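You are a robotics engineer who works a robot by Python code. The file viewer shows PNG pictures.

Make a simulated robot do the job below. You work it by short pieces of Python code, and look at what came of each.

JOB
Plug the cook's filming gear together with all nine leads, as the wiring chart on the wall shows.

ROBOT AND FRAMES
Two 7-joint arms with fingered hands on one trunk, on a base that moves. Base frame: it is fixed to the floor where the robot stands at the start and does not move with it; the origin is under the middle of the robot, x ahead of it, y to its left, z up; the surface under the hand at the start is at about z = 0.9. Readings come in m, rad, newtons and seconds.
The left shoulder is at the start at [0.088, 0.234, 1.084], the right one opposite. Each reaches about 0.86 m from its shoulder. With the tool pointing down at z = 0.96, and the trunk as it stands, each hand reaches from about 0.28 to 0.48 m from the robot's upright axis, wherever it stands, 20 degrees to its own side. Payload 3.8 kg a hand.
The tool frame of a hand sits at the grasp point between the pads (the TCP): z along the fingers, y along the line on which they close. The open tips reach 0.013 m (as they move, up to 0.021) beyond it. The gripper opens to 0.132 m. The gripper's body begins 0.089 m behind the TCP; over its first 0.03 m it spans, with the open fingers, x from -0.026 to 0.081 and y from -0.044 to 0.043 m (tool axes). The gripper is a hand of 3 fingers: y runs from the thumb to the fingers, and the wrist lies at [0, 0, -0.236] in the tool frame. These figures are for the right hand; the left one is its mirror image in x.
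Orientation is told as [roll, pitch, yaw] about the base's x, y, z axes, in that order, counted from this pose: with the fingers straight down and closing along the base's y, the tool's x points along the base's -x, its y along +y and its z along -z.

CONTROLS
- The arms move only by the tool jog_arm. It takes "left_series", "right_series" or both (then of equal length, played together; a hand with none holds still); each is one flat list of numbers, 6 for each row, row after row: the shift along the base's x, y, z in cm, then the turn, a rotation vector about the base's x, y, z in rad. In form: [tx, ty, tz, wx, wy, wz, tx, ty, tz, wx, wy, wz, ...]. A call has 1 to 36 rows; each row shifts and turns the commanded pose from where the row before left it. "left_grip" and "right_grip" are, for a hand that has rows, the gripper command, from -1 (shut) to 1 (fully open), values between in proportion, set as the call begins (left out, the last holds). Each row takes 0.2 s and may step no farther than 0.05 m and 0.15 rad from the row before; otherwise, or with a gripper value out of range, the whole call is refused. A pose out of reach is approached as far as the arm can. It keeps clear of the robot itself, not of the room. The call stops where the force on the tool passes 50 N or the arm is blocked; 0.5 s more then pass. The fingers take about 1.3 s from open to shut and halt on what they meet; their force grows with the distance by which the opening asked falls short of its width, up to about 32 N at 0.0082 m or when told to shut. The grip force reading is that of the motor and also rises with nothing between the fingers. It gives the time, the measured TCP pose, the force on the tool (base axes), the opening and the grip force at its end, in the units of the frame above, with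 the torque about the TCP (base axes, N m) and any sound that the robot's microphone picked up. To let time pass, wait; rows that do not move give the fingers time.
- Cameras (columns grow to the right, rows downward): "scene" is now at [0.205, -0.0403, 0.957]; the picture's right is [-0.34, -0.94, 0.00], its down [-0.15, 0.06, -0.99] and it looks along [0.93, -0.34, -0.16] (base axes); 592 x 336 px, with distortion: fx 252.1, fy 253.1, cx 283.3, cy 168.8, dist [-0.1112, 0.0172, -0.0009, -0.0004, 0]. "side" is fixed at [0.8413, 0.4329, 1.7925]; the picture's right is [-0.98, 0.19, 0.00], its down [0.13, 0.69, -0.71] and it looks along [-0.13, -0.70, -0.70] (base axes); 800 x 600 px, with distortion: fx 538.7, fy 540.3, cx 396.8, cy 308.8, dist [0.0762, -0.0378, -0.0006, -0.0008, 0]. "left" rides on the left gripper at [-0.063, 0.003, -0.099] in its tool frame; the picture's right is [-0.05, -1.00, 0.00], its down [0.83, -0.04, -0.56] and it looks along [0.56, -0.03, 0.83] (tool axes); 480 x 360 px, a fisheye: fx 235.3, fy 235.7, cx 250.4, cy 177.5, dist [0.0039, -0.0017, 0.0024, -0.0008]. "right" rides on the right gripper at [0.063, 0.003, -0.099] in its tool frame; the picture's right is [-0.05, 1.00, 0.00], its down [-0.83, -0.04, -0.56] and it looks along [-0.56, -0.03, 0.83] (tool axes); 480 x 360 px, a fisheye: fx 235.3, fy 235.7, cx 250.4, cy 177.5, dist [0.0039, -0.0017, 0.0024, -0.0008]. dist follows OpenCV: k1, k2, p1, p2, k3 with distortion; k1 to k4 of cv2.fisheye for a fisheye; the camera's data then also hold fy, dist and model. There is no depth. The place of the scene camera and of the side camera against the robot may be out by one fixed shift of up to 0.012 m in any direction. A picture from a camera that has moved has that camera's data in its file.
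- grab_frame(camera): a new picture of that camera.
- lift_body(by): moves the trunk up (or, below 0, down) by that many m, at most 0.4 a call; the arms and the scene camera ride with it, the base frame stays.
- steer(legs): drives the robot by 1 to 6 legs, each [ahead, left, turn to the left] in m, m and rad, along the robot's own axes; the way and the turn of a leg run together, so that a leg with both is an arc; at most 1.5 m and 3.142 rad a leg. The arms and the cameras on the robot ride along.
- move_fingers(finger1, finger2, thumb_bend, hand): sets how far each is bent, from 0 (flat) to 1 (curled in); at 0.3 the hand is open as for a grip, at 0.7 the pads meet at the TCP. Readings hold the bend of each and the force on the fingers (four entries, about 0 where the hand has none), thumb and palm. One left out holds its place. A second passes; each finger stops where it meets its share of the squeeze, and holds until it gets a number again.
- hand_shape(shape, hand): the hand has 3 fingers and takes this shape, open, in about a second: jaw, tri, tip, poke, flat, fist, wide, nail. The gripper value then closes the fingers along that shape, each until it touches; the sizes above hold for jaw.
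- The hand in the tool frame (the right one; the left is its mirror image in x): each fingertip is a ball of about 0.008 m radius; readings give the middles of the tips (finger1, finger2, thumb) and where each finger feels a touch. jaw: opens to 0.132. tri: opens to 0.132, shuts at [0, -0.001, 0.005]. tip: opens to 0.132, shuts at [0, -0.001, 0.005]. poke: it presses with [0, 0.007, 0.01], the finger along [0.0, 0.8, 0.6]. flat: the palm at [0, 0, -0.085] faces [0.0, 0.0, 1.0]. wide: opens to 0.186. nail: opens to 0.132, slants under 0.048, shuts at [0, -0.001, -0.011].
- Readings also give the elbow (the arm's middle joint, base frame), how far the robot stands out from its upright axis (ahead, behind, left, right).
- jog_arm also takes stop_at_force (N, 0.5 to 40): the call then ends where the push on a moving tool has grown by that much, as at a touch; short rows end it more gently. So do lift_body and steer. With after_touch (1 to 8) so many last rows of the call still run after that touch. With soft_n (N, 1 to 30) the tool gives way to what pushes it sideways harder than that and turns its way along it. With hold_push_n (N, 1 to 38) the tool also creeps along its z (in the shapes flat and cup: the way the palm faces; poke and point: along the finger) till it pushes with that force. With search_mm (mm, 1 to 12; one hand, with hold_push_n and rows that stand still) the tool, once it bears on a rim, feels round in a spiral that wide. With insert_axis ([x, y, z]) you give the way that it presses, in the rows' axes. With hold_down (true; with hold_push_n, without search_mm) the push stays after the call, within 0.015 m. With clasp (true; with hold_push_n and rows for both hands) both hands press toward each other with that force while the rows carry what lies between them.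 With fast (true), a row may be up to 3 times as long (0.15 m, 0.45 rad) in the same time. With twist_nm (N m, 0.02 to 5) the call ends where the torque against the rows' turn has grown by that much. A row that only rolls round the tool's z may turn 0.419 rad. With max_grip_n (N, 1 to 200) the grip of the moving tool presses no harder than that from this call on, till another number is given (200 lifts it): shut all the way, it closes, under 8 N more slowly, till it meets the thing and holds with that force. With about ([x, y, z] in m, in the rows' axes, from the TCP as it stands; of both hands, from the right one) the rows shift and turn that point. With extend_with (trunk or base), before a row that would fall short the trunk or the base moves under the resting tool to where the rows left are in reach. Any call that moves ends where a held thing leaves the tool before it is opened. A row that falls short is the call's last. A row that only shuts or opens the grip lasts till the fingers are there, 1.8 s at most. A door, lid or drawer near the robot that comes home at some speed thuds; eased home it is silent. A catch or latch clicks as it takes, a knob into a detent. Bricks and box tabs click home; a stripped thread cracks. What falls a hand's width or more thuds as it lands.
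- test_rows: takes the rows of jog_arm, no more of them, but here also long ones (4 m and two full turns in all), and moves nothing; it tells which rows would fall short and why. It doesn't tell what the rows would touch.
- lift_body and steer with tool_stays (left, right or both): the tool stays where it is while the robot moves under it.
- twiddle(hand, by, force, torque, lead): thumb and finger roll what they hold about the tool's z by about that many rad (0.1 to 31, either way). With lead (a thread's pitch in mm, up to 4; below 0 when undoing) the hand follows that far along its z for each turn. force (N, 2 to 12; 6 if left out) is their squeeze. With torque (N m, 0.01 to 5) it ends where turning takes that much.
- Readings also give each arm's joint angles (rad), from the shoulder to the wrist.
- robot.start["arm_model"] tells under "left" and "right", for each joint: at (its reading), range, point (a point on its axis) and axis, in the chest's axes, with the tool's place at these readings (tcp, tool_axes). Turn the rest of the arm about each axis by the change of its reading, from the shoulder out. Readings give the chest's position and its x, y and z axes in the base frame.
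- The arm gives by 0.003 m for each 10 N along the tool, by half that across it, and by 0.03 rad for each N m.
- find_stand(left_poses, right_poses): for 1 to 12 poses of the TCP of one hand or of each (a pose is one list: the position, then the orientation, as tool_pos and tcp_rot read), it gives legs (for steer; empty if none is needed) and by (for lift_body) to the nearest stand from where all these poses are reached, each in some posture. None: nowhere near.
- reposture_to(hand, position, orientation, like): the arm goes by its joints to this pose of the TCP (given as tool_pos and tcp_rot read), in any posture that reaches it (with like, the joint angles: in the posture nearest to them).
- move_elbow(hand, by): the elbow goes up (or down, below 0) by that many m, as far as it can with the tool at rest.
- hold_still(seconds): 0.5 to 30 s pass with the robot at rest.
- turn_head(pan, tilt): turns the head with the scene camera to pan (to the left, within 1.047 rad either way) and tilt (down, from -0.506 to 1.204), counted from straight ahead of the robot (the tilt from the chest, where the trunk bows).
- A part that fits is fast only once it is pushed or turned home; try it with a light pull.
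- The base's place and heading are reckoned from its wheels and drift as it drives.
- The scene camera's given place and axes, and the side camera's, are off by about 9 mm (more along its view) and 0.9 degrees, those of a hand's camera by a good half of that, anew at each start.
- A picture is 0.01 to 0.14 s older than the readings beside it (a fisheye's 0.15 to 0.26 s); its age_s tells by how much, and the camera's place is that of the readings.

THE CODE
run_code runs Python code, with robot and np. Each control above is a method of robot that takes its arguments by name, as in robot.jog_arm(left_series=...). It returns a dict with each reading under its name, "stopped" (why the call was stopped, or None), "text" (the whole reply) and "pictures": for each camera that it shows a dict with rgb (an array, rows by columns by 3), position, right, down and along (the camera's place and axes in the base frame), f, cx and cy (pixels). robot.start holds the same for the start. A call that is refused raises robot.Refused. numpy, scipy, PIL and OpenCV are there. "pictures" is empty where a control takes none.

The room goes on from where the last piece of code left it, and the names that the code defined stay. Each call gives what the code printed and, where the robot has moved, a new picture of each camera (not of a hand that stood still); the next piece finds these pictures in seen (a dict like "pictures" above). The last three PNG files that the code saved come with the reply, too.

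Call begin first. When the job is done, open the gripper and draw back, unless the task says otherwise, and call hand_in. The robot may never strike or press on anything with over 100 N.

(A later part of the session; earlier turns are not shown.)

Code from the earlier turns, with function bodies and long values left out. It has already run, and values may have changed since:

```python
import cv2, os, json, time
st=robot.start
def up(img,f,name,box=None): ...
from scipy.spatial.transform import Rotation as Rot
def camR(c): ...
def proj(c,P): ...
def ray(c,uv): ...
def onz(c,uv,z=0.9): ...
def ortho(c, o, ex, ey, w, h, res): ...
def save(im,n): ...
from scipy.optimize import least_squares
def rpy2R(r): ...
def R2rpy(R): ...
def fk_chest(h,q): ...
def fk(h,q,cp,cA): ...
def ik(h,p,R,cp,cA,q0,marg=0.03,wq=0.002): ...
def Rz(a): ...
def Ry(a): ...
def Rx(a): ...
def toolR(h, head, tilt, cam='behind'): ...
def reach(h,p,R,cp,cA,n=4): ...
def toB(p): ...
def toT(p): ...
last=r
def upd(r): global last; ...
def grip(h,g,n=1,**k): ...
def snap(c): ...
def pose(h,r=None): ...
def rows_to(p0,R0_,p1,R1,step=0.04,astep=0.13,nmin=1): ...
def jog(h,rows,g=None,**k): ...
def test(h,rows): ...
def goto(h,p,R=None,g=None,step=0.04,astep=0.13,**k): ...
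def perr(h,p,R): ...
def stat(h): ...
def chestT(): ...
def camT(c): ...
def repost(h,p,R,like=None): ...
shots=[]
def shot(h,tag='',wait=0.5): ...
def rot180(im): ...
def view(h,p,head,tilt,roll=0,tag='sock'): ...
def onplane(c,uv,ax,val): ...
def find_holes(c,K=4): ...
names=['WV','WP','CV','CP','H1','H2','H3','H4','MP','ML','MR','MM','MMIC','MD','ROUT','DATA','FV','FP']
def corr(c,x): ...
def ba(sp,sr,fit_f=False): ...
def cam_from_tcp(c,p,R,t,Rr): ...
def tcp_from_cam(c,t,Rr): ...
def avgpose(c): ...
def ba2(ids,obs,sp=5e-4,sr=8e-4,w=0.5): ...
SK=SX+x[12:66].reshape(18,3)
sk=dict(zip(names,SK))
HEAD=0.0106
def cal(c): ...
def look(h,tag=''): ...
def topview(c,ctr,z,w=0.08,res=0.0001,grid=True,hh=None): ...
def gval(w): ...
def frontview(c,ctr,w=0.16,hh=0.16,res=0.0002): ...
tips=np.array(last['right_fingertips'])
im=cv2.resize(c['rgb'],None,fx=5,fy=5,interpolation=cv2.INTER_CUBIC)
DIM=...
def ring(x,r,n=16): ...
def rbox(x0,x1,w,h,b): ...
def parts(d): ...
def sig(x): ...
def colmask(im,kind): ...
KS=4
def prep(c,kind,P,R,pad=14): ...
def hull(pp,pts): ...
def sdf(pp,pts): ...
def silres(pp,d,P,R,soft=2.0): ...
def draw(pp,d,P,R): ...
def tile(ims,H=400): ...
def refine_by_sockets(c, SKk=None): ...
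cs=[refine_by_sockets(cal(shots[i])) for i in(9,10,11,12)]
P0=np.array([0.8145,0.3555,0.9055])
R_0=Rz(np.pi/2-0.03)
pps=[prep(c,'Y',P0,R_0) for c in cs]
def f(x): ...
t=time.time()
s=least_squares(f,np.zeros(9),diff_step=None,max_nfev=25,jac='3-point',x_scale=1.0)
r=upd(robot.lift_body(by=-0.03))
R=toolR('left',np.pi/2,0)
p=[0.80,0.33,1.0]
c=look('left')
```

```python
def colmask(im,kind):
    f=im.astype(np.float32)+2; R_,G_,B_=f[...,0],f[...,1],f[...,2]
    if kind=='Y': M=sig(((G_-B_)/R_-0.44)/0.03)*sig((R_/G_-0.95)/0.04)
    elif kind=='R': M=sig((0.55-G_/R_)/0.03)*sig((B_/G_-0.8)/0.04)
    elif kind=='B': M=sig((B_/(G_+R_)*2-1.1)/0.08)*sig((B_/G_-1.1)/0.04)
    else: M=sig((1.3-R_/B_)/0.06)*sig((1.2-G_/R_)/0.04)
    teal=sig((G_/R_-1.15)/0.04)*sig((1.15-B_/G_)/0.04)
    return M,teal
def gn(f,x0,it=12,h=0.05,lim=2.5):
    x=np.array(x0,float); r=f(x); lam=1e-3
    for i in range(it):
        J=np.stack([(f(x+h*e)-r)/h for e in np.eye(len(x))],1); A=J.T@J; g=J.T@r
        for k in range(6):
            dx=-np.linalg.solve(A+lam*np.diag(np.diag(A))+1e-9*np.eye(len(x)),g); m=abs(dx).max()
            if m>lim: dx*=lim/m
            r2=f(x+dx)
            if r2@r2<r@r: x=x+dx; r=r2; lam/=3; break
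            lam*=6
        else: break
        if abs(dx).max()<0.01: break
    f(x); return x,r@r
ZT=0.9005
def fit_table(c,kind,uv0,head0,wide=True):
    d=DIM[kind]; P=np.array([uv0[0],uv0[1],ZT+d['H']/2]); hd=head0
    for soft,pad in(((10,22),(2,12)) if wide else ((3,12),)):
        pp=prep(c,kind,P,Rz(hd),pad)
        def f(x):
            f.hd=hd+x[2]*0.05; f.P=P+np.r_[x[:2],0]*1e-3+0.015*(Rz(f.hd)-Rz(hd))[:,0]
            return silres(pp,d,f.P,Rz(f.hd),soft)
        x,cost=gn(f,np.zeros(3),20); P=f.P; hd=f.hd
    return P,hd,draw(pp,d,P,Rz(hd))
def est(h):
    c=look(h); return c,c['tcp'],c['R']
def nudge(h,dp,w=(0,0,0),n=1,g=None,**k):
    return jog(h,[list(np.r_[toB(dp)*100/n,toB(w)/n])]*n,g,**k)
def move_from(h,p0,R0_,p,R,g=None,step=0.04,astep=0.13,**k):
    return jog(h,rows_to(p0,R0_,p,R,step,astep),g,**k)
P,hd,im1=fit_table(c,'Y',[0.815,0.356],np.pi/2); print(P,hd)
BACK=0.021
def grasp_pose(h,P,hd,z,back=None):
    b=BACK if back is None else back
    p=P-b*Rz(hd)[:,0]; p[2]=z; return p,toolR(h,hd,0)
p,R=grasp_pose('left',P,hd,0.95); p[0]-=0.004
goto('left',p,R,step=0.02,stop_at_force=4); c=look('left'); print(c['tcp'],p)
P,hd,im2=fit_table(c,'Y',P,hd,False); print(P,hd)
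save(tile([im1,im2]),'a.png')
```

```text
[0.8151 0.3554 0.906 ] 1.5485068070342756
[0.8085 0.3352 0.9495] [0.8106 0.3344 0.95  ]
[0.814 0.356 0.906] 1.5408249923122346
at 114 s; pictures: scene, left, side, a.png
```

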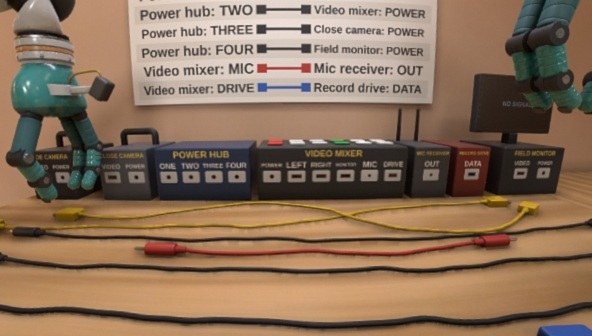

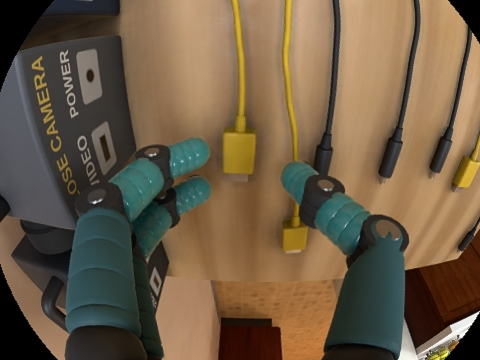

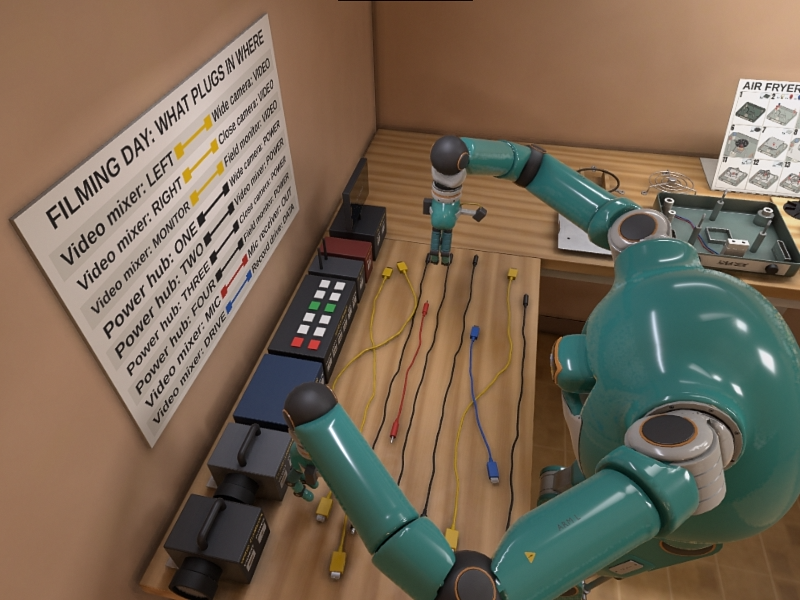

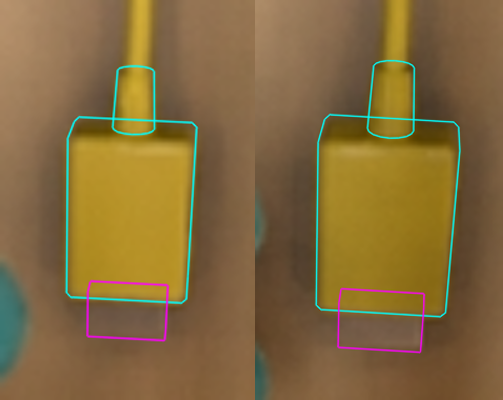

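```python
p,R=grasp_pose('left',P,hd,0.921)
move_from('left',c['tcp'],c['R'],p,R,g=gval(0.030),step=0.01,stop_at_force=3); c=look('left'); print(c['tcp'],p); stat('left')
P,hd,im1=fit_table(c,'Y',P,hd,False); print(P,hd)
p,R=grasp_pose('left',P,hd,c['tcp'][2]); print('err',p-c['tcp'],Rot.from_matrix(R@c['R'].T).as_rotvec())
move_from('left',c['tcp'],c['R'],p,R)
r=nudge('left',[0,0,-0.012],n=8,stop_at_force=2); stat('left'); print(r['left_finger forces'])
c=look('left'); print(c['tcp']); stat('left')
P,hd,im2=fit_table(c,'Y',P,hd,False); print(P,hd,c['R'].T@(P-c['tcp']))
save(tile([im1,im2]),'a.png')
```

```text
[0.8138 0.3357 0.921 ] [0.8134 0.335  0.921 ]
left p [0.8146 0.335  0.9214] z-axis [-0.0031 -0.0019 -1.    ] x-axis [ 0.0312  0.9995 -0.002 ] F [-0.6625  0.8069  0.6   ] gap 0.0287 q [1.414, 1.119, -0.929, 1.525, 1.484, -1.679, 0.663]
[0.815  0.3569 0.906 ] 1.5364178507217294
err [0.0005 0.0001 0.    ] [ 0.0011 -0.0034 -0.0022]
STOPPED: stopped in row 6 (left hand): the force on the tool changed by as much as was asked; the commanded pose now lies on the row's line, as far along as the tool got
left p [0.8147 0.335  0.9148] z-axis [ 0.006  -0.0012 -1.    ] x-axis [ 0.0302  0.9995 -0.001 ] F [ 0.0151  0.2231 -0.2   ] gap 0.0291 q [1.4, 1.119, -0.929, 1.534, 1.473, -1.663, 0.665]
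[0.1, 0.1, 0.0, 0.0, 0.4, 0.0]
[0.8147 0.3358 0.914 ]
left p [0.8148 0.3351 0.9147] z-axis [ 0.006  -0.0012 -1.    ] x-axis [ 0.0302  0.9995 -0.001 ] F [ 0.4462 -0.0302  0.6   ] gap 0.0299 q [1.4, 1.119, -0.929, 1.534, 1.471, -1.663, 0.665]
[0.8154 0.3562 0.906 ] 1.539827393401706 [0.0204 0.     0.008 ]
at 119 s; pictures: scene, left, side, a.png
```

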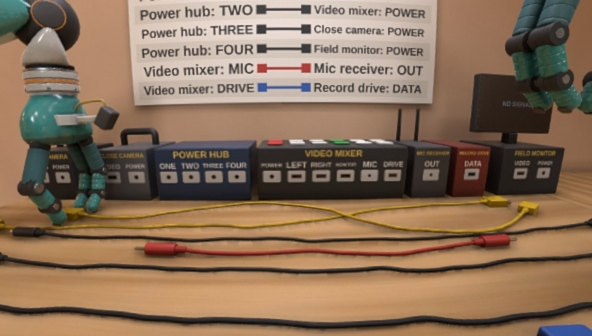

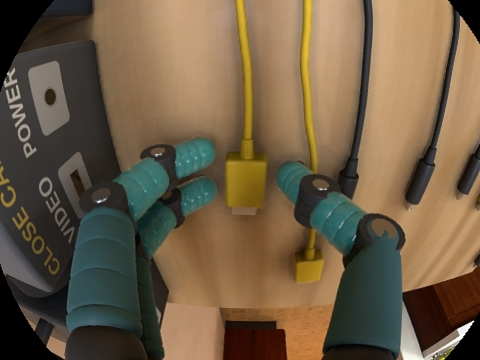

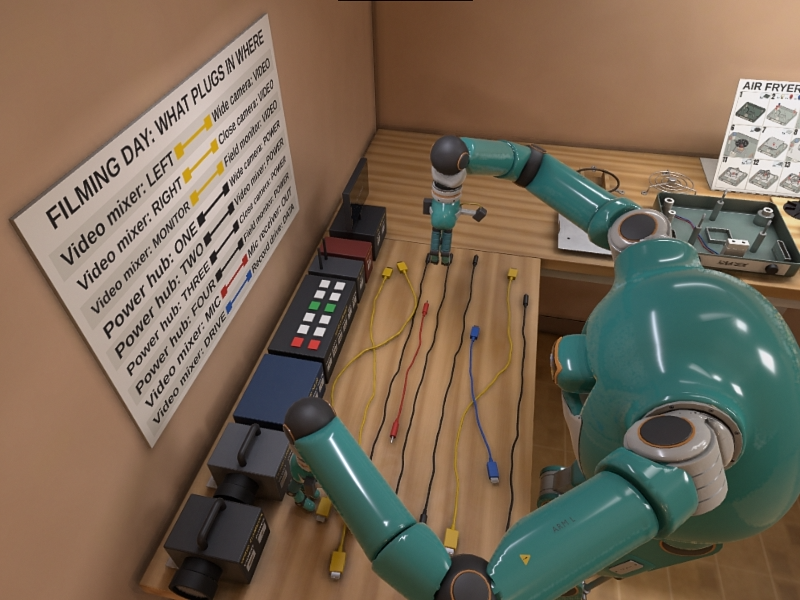

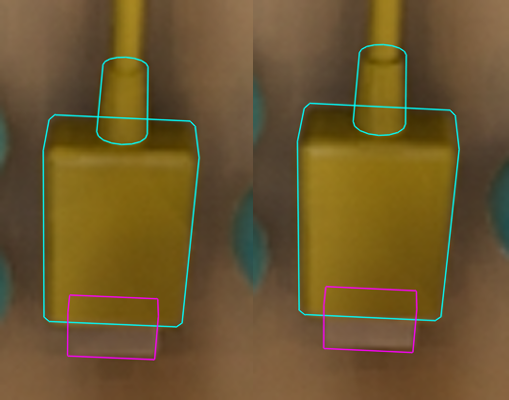

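```python
def fit_hand(c,kind,t0,Rr0,prior=(2.0,0.08,0.05)):
    # plug pose in tool frame: t0 (front centre), Rr0; priors: depth(mm), pitch, roll (rad)
    d=DIM[kind]; Rt=c['R']; pt=c['tcp']; t=np.array(t0,float); Rr=Rr0; acc=np.zeros(6)
    for soft,pad in((5,16),(2,10)):
        pp=prep(c,kind,pt+Rt@t,Rt@Rr,pad)
        def f(x):
            f.Rr=Rr0@Rot.from_rotvec(x[3:]*0.05).as_matrix(); f.t=t0+x[:3]*1e-3+0.02*(f.Rr-Rr0)[:,0]
            return np.r_[silres(pp,d,pt+Rt@f.t,Rt@f.Rr,soft),2.5*x[2]/prior[0],2.5*x[4]*0.05/prior[1],2.5*x[3]*0.05/(prior[2] if not d['round'] else 1e-3)]
        acc,cost=gn(f,acc,15); t=f.t; Rr=f.Rr
    return t,Rr,draw(pp,d,pt+Rt@t,Rt@Rr)
def RP0(h): return toolR(h,0,0).T
def ang(h,Rr): return Rot.from_matrix(RP0(h).T@Rr).as_euler('xyz')
def fing(h): print(h,'gap',last[h+'_finger_gap'],'gf',last[h+'_gripper_force'],'ff',last[h+'_finger forces'],'tips',last[h+'_fingertips'],'F',toT(last[h+'_force']),'M',toT(last[h+'_moment']))
t0=c['R'].T@(P-c['tcp'])
r=grip('left',-1,max_grip_n=15); print(r['text'][:200]); c=look('left'); fing('left')
t,Rr,im1=fit_hand(c,'Y',t0,RP0('left')); print(t,ang('left',Rr))
nudge('left',[-0.006,0,0.04],n=5); c=look('left'); fing('left')
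t,Rr,im2=fit_hand(c,'Y',t0,RP0('left')); print(t,ang('left',Rr))
save(tile([im1,im2],600),'a.png')
```

```text
time_s: 120.2
left_tool_pos: [0.8811, -0.0049, 0.9145]
left_tcp_rot: [0.005, -0.001, -1.997]
left_force: [-0.6, -0.3, -1.1]
left_mean force: [-0.25, -0.03, 0.82]
left_moment: [0.0, -0.02, 0.0]
left_fi
left gap 0.0165 gf 15.1 ff [6.0, 7.6, 0.0, 0.1, 14.2, 0.0] tips [[-0.0121, 0.0163, 0.0055], [0.0121, 0.0158, 0.0056], [-0.0008, -0.0158, 0.004]] F [ 0.208  -0.2382 -0.2   ] M [-0.0223  0.0015  0.01  ]
[ 0.0213 -0.0005  0.0081] [ 0.0075 -0.0178  0.0518]
left gap 0.0166 gf 10.4 ff [4.5, 5.5, 0.0, 0.0, 10.2, 0.0] tips [[-0.0121, 0.0163, 0.0055], [0.0121, 0.0158, 0.0056], [-0.0004, -0.017, 0.0046]] F [ 0.3305  0.2466 -0.1   ] M [-0.0107 -0.0262 -0.02  ]
[ 0.0215 -0.0009  0.0083] [ 0.0093 -0.0217  0.0579]
at 122 s; pictures: scene, left, side, a.png
```

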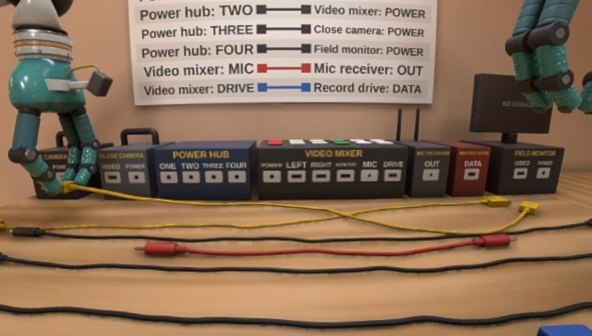

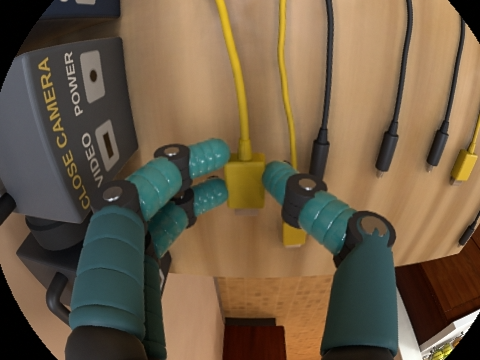

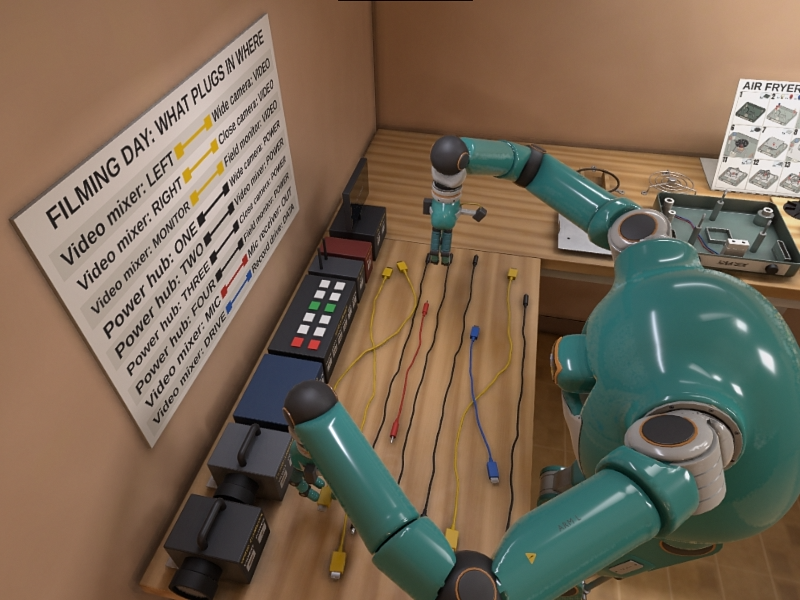

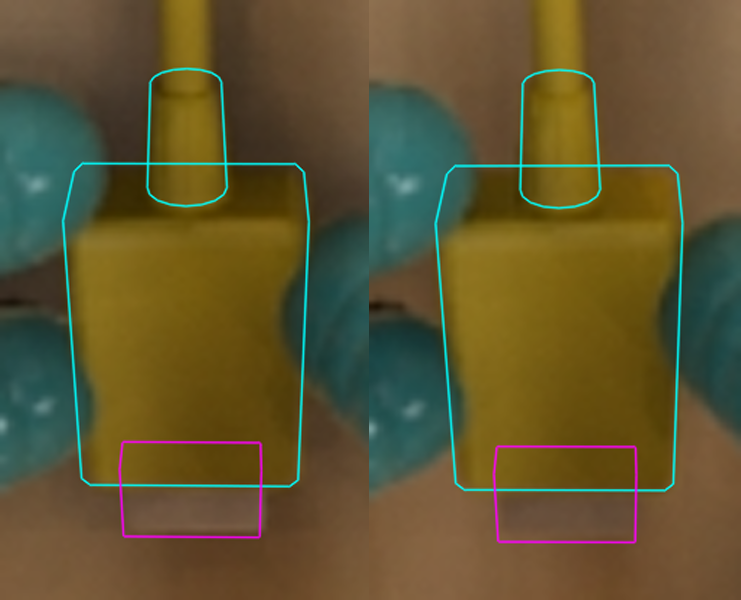

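```python
OFF=np.zeros(3)   # world = odom + OFF
def localize(c,sp=(3,3,0.5),verbose=True):
    d=dict(c); d['position']=c['position']+OFF; o=[]
    for hh in find_holes(c):
        uv=(hh['uv']+hh['pl'])/2; e=np.linalg.norm(proj(d,SK)-uv,axis=1); k=e.argmin()
        if e[k]<16 and hh['A']>170: o.append((k,uv))
    if not o: return None
    def mk(x):
        e=dict(d); e['position']=d['position']+x[:3]*1e-3; e['right'],e['down'],e['along']=camR(d)@Rot.from_rotvec(x[3:]*1e-3).as_matrix().T; return e
    f=lambda x:np.r_[((proj(mk(x),SK[[k for k,_ in o]])-np.array([u for _,u in o]))/0.15).ravel(),x[:3]/np.array(sp),x[3:]/np.array([1,1,2.])]
    s=least_squares(f,np.zeros(6),loss='soft_l1'); off=OFF+s.x[:3]*1e-3
    if verbose: print('seen',[names[k] for k,_ in o],'off',off*1000,'rot',s.x[3:],'res',np.abs(s.fun[:2*len(o)]).max()*0.15)
    return off
def insert_pose(h,kind,name,t,Rr,gap,usepitch=0.0):
    a=ang(h,Rr); Rp=RP0(h)@Rot.from_euler('xyz',[0,a[1]*usepitch,a[2]]).as_matrix()
    R=Rz(HEAD)@Rp.T
    tip=t+Rr[:,0]*DIM[kind]['tl']
    return sk[name]-OFF-gap*Rz(HEAD)[:,0]-R@tip,R
def tip_err(c,kind,name,t,Rr,off=None):
    off=OFF if off is None else off
    tip=c['tcp']+off+c['R']@(t+Rr[:,0]*DIM[kind]['tl'])
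    return (tip-sk[name])@Rz(HEAD)
def zoomhand(c,f=4,box=(150,110,350,300)):
    return cv2.resize(rot180(c['rgb'][box[1]:box[3],box[0]:box[2]]),None,fx=f,fy=f,interpolation=cv2.INTER_CUBIC)
p,R=insert_pose('left','Y','CV',t,Rr,0.025); print(p)
goto('left',[0.80,0.335,0.96],R); goto('left',p,R,step=0.02); c=look('left'); fing('left')
off=localize(c)
t,Rr,im2=fit_hand(c,'Y',t0,RP0('left')); print(t,ang('left',Rr)); print(tip_err(c,'Y','CV',t,Rr,off))
save(tile([zoomhand(c),im2],700),'a.png')
```

```text
[0.835  0.3228 0.9481]
left gap 0.0166 gf 10.5 ff [4.5, 5.3, 0.0, 0.0, 10.0, 0.0] tips [[-0.0121, 0.0163, 0.0055], [0.0121, 0.0158, 0.0056], [-0.0004, -0.017, 0.0046]] F [ 0.416  -0.4764 -0.3   ] M [-0.0223  0.0015  0.02  ]
seen ['H4', 'H3', 'WV', 'CV'] off [-0.6776  0.1102  0.2942] rot [-0.858  -0.1261  0.9795] res 0.19096184688135054
[ 0.0221 -0.001   0.0092] [ 0.005  -0.0186  0.0629]
[-0.0232 -0.0014 -0.0018]
at 127 s; pictures: scene, left, side, a.png
```

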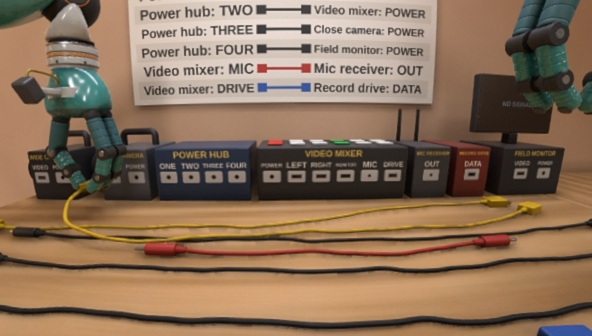

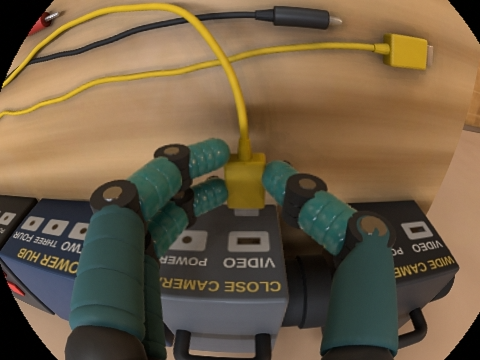

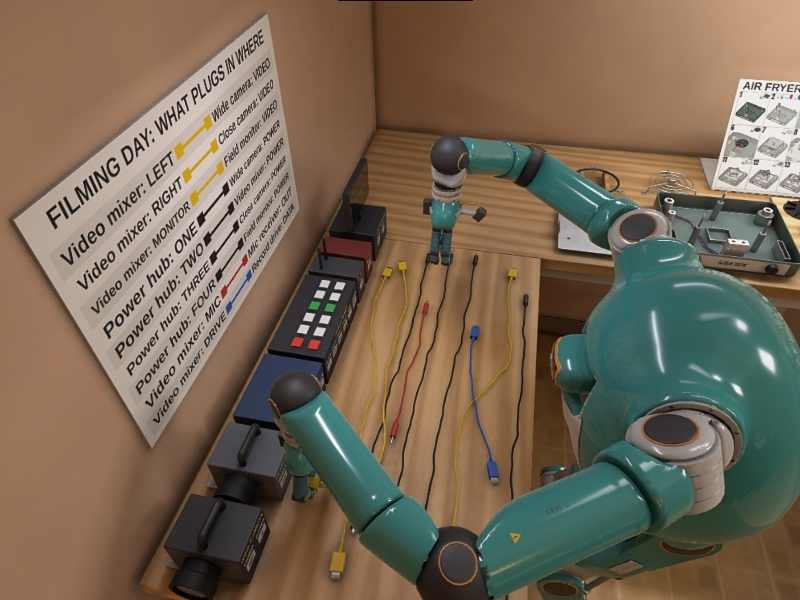

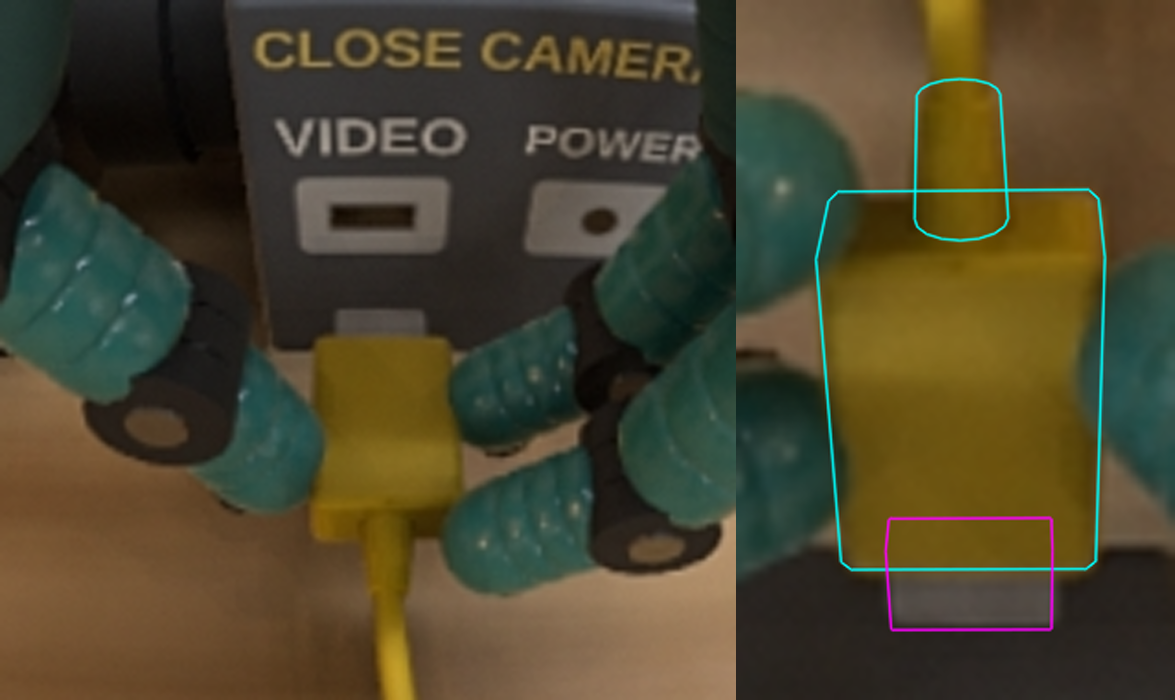

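```python
OFF=np.array([off[0],off[1],0])
t,Rr,im2=fit_hand(c,'Y',np.array([t[0],t[1],0.008]),RP0('left'),prior=(0.1,0.03,0.05)); print(t,ang('left',Rr))
def approach(h,kind,name,t,Rr,gap,c,n=2):
    for i in range(n):
        p,R=insert_pose(h,kind,name,t,Rr,gap)
        move_from(h,c['tcp'],c['R'],p,R,step=0.01,stop_at_force=4); c=look(h)
        e=tip_err(c,kind,name,t,Rr); print('tip err',e*1000,'rot',Rot.from_matrix(R@c['R'].T).as_rotvec())
        if abs(e[1:]).max()<0.0005: break
    return c
c=approach('left','Y','CV',t,Rr,0.003,c,3); localize(c)
a=zoomhand(c)
r=nudge('left',0.013*Rz(HEAD)[:,0],n=13,stop_at_force=4); fing('left'); c=look('left'); print(tip_err(c,'Y','CV',t,Rr)*1000); fing('left')
print([l for l in r['text'].split('\n') if 'sound' in l or 'heard' in l])
save(np.hstack([a,zoomhand(c)]),'a.png')
```

```text
[ 0.0212 -0.0009  0.0083] [0.0006 0.0128 0.0598]
tip err [-4.5927  0.2527  0.7597] rot [ 0.0034 -0.0054 -0.0028]
tip err [-3.5455 -0.3992 -0.6847] rot [ 0.0027 -0.      0.0039]
tip err [-3.1755  0.4967  0.3461] rot [ 0.0023 -0.0003  0.0041]
seen ['H4', 'WV', 'H3', 'H2'] off [-0.0096 -0.1594 -0.0929] rot [-0.2156  0.0252  2.6959] res 0.15712900360057347
STOPPED: stopped in row 6 (left hand): the force on the tool changed by as much as was asked; the commanded pose now lies on the row's line, as far along as the tool got
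left gap 0.0162 gf 14.7 ff [6.8, 6.7, 0.1, 0.0, 12.8, 0.0] tips [[-0.0121, 0.0146, 0.0049], [0.0118, 0.0147, 0.0048], [-0.0004, -0.017, 0.0046]] F [-1.9375 -0.81   -0.4   ] M [-0.0362  0.0607 -0.01  ]
[-0.4853 -0.2356 -0.3689]
left gap 0.0162 gf 10.3 ff [5.5, 5.2, 0.0, 0.0, 9.6, 0.0] tips [[-0.0121, 0.0146, 0.0049], [0.0118, 0.0147, 0.0048], [-0.0004, -0.017, 0.0046]] F [-1.1759 -0.8168 -0.4   ] M [0.0146 0.0169 0.    ]
[]
at 133 s; pictures: scene, left, side, a.png
```

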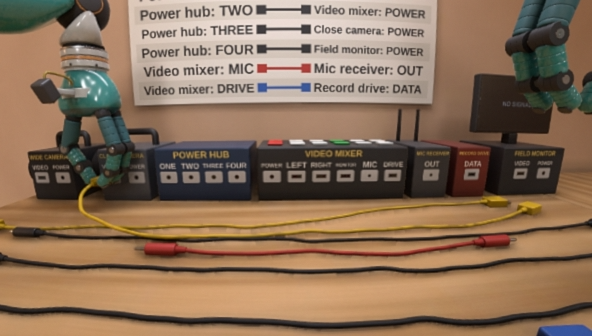

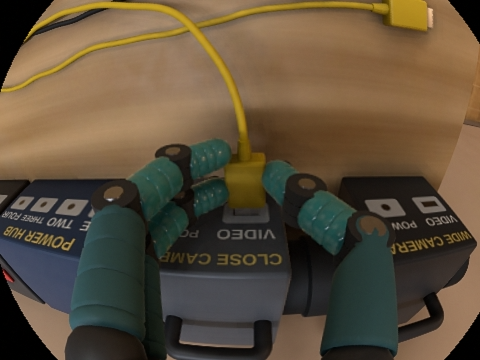

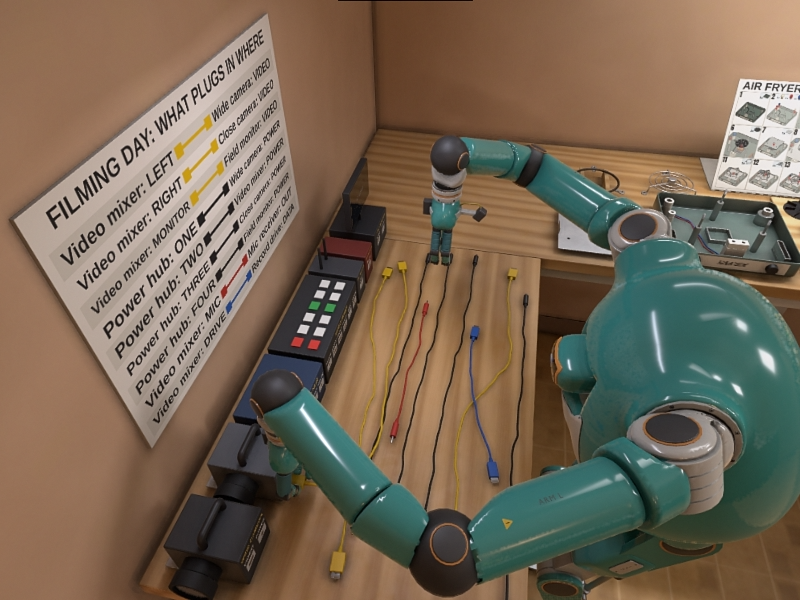

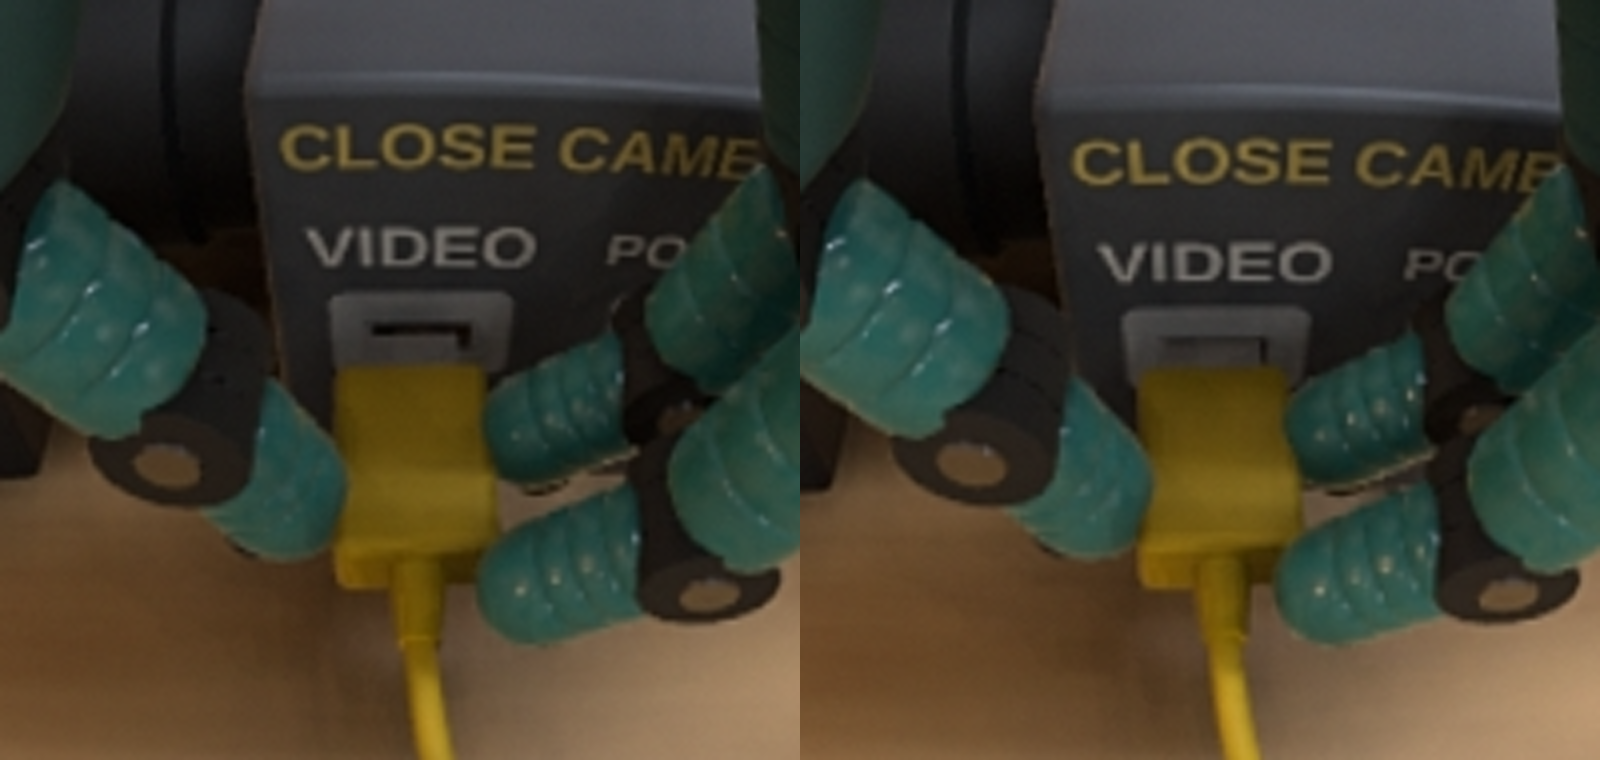

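```python
def extra(r):
    keys=('time_s','left_','right_','trunk','robot x','stands','chest','head pan')
    return [l for l in r['text'].split('\n') if not l.startswith(keys)]
AX=lambda:[float(a) for a in toB(Rz(HEAD)[:,0])]
nudge('left',[0,-0.0005,0])
r=jog('left',[[0]*6]*5,hold_push_n=12,search_mm=3,insert_axis=AX()); print(extra(r)); print([k for k in r if k not in st]); fing('left')
c=look('left'); print(tip_err(c,'Y','CV',t,Rr)*1000); fing('left')
t2,Rr2,im2=fit_hand(c,'Y',t,RP0('left'),prior=(0.3,0.05,0.05)); print(t2,ang('left',Rr2))
save(tile([zoomhand(c),im2],760),'a.png')
```

```text
["left joints allow a turn about the tool's z of: [1.745, -4.189]", 'the left tool went since the first touch: [0.0031, -0.0036, 0.0022]']
['left_mean force', 'left_touch', 'right_mean force', "left joints allow a turn about the tool's z of", 'the left tool went since the first touch']
left gap 0.0158 gf 15.1 ff [9.1, 7.3, 0.0, 0.0, 14.5, 0.1] tips [[-0.0118, 0.0131, 0.0038], [0.0114, 0.0153, 0.0046], [-0.0001, -0.0148, 0.0034]] F [-7.7948  2.0521 -0.3   ] M [-0.0485  0.0122  0.    ]
[ 5.5839 -1.827   0.5097]
left gap 0.0158 gf 15.2 ff [9.3, 7.4, 0.1, 0.0, 14.4, 0.1] tips [[-0.0118, 0.0131, 0.0038], [0.0114, 0.0153, 0.0046], [-0.0001, -0.0148, 0.0034]] F [-7.2615 -0.0011  0.1   ] M [-0.047   0.0346  0.    ]
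[ 0.0211 -0.0018  0.0086] [0.033  0.0094 0.1844]
at 151 s; pictures: scene, left, side, a.png
```

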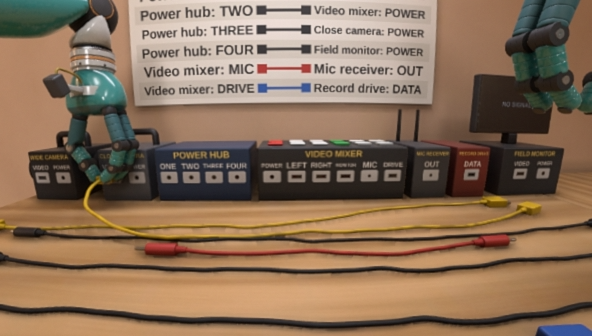

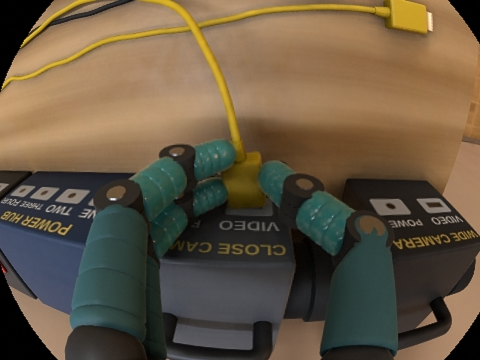

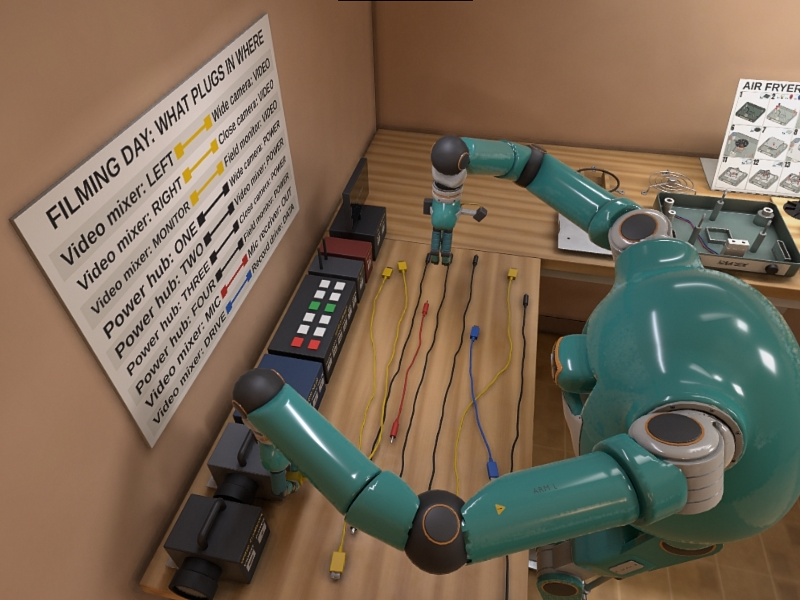

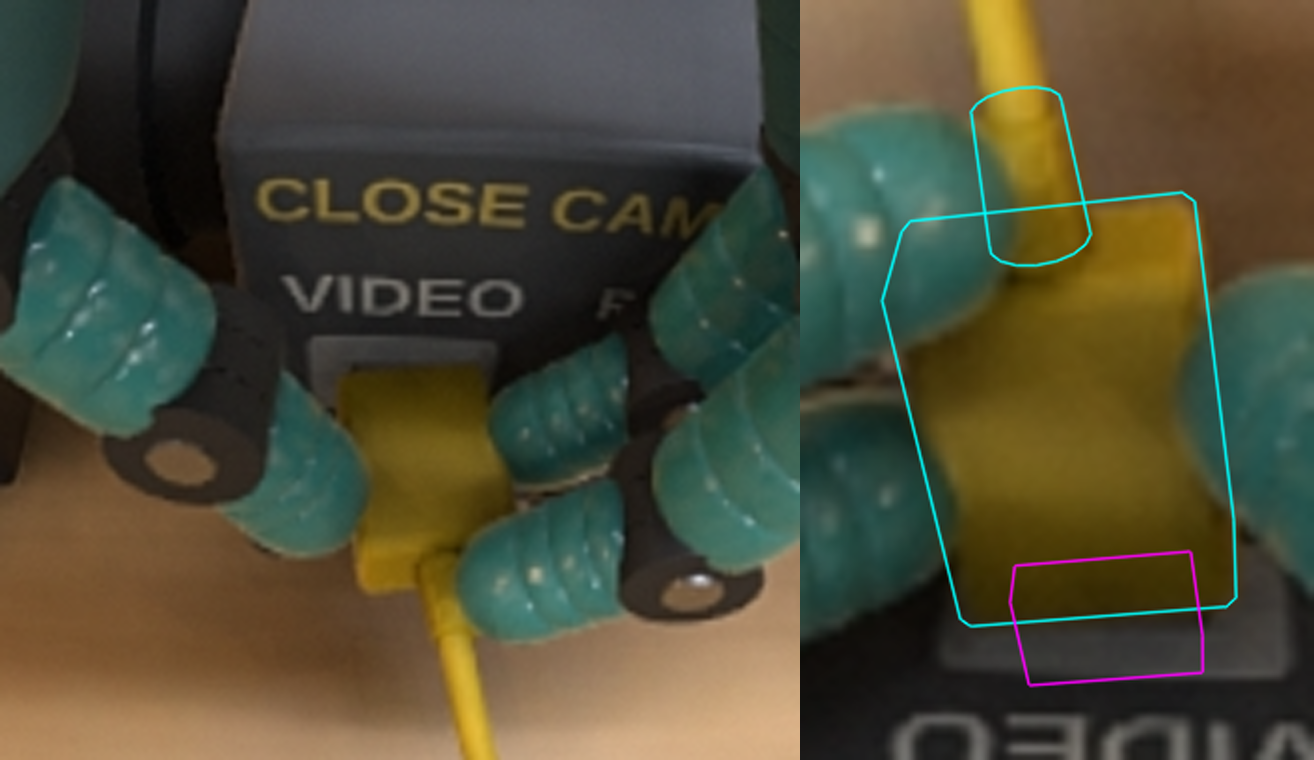

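```python
print(r['left_touch'])
def plug_state(h,kind,name,c,t,prior=(0.3,0.05,0.05)):
    t2,Rr2,im=fit_hand(c,kind,t,RP0(h),prior=prior)
    Rw=Rz(-HEAD)@c['R']@Rr2
    print('inhand',t2*1000,ang(h,Rr2),'tip err',tip_err(c,kind,name,t2,Rr2)*1000,'plug rpy',Rot.from_matrix(Rw).as_euler('xyz'),'F',toT(last.get(h+'_mean force',last[h+'_force'])))
    return t2,Rr2,im
nudge('left',[-0.0015,0.0028,0],n=3); c=look('left'); fing('left')
t2,Rr2,im=plug_state('left','Y','CV',c,t)
save(tile([zoomhand(c),im],760),'a.png')
```

```text
[[-0.0079, 0.0103, 0.0049], [0.0101, 0.0105, 0.0055], [0.0012, -0.0086, 0.0034]]
left gap 0.0158 gf 15.0 ff [8.9, 9.1, 0.0, 0.2, 11.7, 0.0] tips [[-0.0118, 0.0131, 0.0038], [0.0114, 0.0153, 0.0046], [-0.0001, -0.0148, 0.0034]] F [-5.2287 -1.7525 -1.3   ] M [-0.0393  0.0161 -0.03  ]
inhand [21.4197 -1.1564  8.6295] [0.0266 0.0128 0.1647] tip err [5.003  0.315  0.2669] plug rpy [0.0034 0.0948 0.1181] F [-4.2707 -2.5659 -0.49  ]
at 153 s; pictures: scene, side, a.png
```

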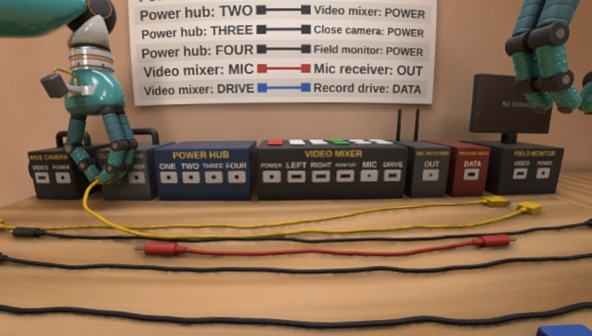

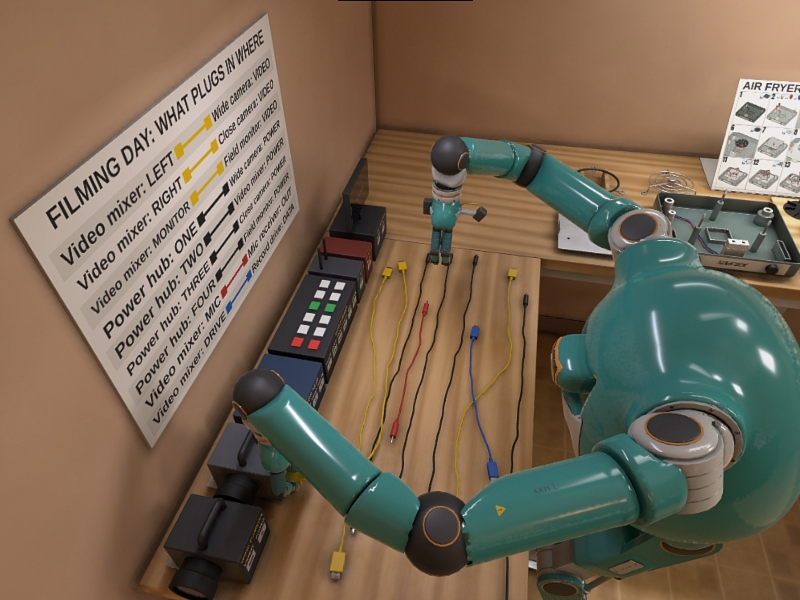

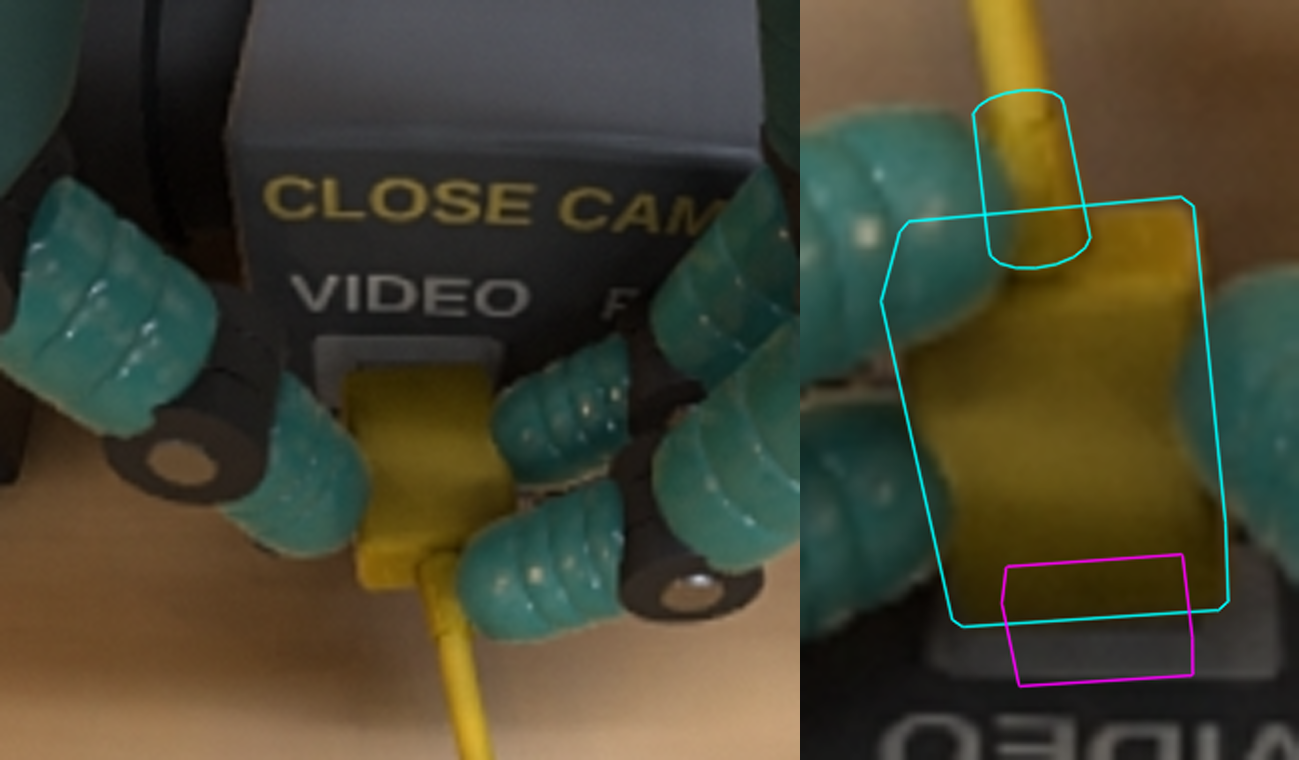

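```python
for s_ in shots[-6:]:
    d=cal(s_); print(d['tcp'],Rot.from_matrix(d['R']@toolR('left',0,0).T).as_euler('xyz'),s_['q'])
print(last['text'])
```

```text
[0.8564 0.323  0.9493] [-0.0037  0.0052 -0.0464] [ 1.531  1.004 -0.941  1.295  1.463 -1.738 -1.018]
[0.8574 0.3226 0.9477] [-0.0027 -0.0001 -0.0531] [ 1.529  1.002 -0.941  1.297  1.459 -1.733 -1.023]
[0.8578 0.3235 0.9487] [-0.0023  0.0002 -0.0533] [ 1.531  1.002 -0.941  1.29   1.459 -1.735 -1.028]
[0.8605 0.3228 0.948 ] [-0.0027  0.0003 -0.0534] [ 1.538  0.991 -0.942  1.269  1.454 -1.737 -1.038]
[0.8673 0.3209 0.9513] [-0.0323  0.0785 -0.033 ] [ 1.571  0.916 -0.929  1.1    1.468 -1.803 -1.098]
[0.8665 0.322  0.9514] [-0.0363  0.077  -0.0361] [ 1.566  0.923 -0.925  1.108  1.47  -1.801 -1.101]
time_s: 152.6
left_tool_pos: [0.9235, -0.0365, 0.9519]
left_tcp_rot: [0.037, -0.078, 2.71]
left_force: [-5.5, 0.4, -1.3]
left_mean force: [-4.93, -0.72, -0.49]
left_moment: [-0.03, 0.03, -0.03]
left_finger_gap: 0.0158
left_gripper_force: 15.0
left_shape: jaw
left_bend: [0.68, 0.65, 0.65]
left_finger forces: [8.9, 9.1, 0.0, 0.2, 11.7, 0.0]
left_fingertips: [[-0.0118, 0.0131, 0.0038], [0.0114, 0.0153, 0.0046], [-0.0001, -0.0148, 0.0034]]
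left_touch: [[-0.0085, 0.0095, 0.0051], [0.0114, 0.0107, 0.0046], [0.0007, -0.0086, 0.0027]]
left_joint angles: [1.566, 0.923, -0.925, 1.108, 1.47, -1.801, -1.101]
left_elbow: [0.7347, 0.1716, 1.1391]
right_tool_pos: [0.5753, -0.4583, 1.0515]
right_tcp_rot: [0.001, 0.002, -0.396]
right_force: [-0.6, 0.3, 0.3]
right_mean force: [0.07, 0.22, 0.41]
right_moment: [-0.01, 0.0, 0.0]
right_finger_gap: 0.0211
right_gripper_force: 0.0
right_shape: jaw
right_bend: [0.64, 0.64, 0.63]
right_finger forces: [0.0, 0.1, 0.1, 0.0, 0.1, 0.0]
right_fingertips: [[0.0122, 0.0182, 0.0055], [-0.0119, 0.0186, 0.0055], [-0.0002, -0.0187, 0.0033]]
right_joint angles: [1.452, 1.211, -0.616, 1.923, 1.723, -1.997, -0.506]
right_elbow: [0.3445, -0.603, 1.1598]
trunk travel left (down, up): [-0.443, 0.038]
robot x, y, heading: [0.2684, -0.0571, -0.397]
stands out: [0.665, 0.28, 0.466, 0.547]
chest position: [0.2812, -0.0639, 1.1477]
chest axes: [[0.8845, -0.3692, -0.2853], [0.3853, 0.9228, 0.0002], [0.2632, -0.1101, 0.9584]]
head pan, tilt: [0.0, 0.201]
at 153 s; pictures: none, as the robot has not moved
```

```python
def turn_about(h,c,pt_tool,w,n=4,**k):
    Rn=Rot.from_rotvec(w).as_matrix()@c['R']; pn=c['tcp']+c['R']@pt_tool-Rn@pt_tool
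    return jog(h,rows_to(c['tcp'],c['R'],pn,Rn,nmin=n),**k)
nudge('left',[-0.001,0,0])
turn_about('left',c,t2+Rr2[:,0]*0.006,[0.02,-0.08,-0.08],6,stop_at_force=8); c=look('left'); fing('left')
t2,Rr2,im=plug_state('left','Y','CV',c,t)
print(Rot.from_matrix(c['R']@toolR('left',0,0).T).as_euler('xyz'))
save(tile([zoomhand(c),im],760),'a.png')
```

```text
left gap 0.0158 gf 15.3 ff [9.2, 8.8, 0.1, 0.1, 10.9, 0.0] tips [[-0.0123, 0.0123, 0.0036], [0.0114, 0.0153, 0.0046], [-0.0001, -0.0148, 0.0034]] F [-2.8335 -4.1111 -1.2   ] M [-0.0485  0.0122 -0.09  ]
inhand [21.2124 -0.9824  8.8371] [0.0007 0.023  0.1592] tip err [ 3.792  -0.7894  1.3464] plug rpy [-0.0068  0.0235  0.0325] F [-1.8033 -2.9976 -1.39  ]
[-0.0075 -0.0007 -0.116 ]
at 155 s; pictures: scene, left, side, a.png
```

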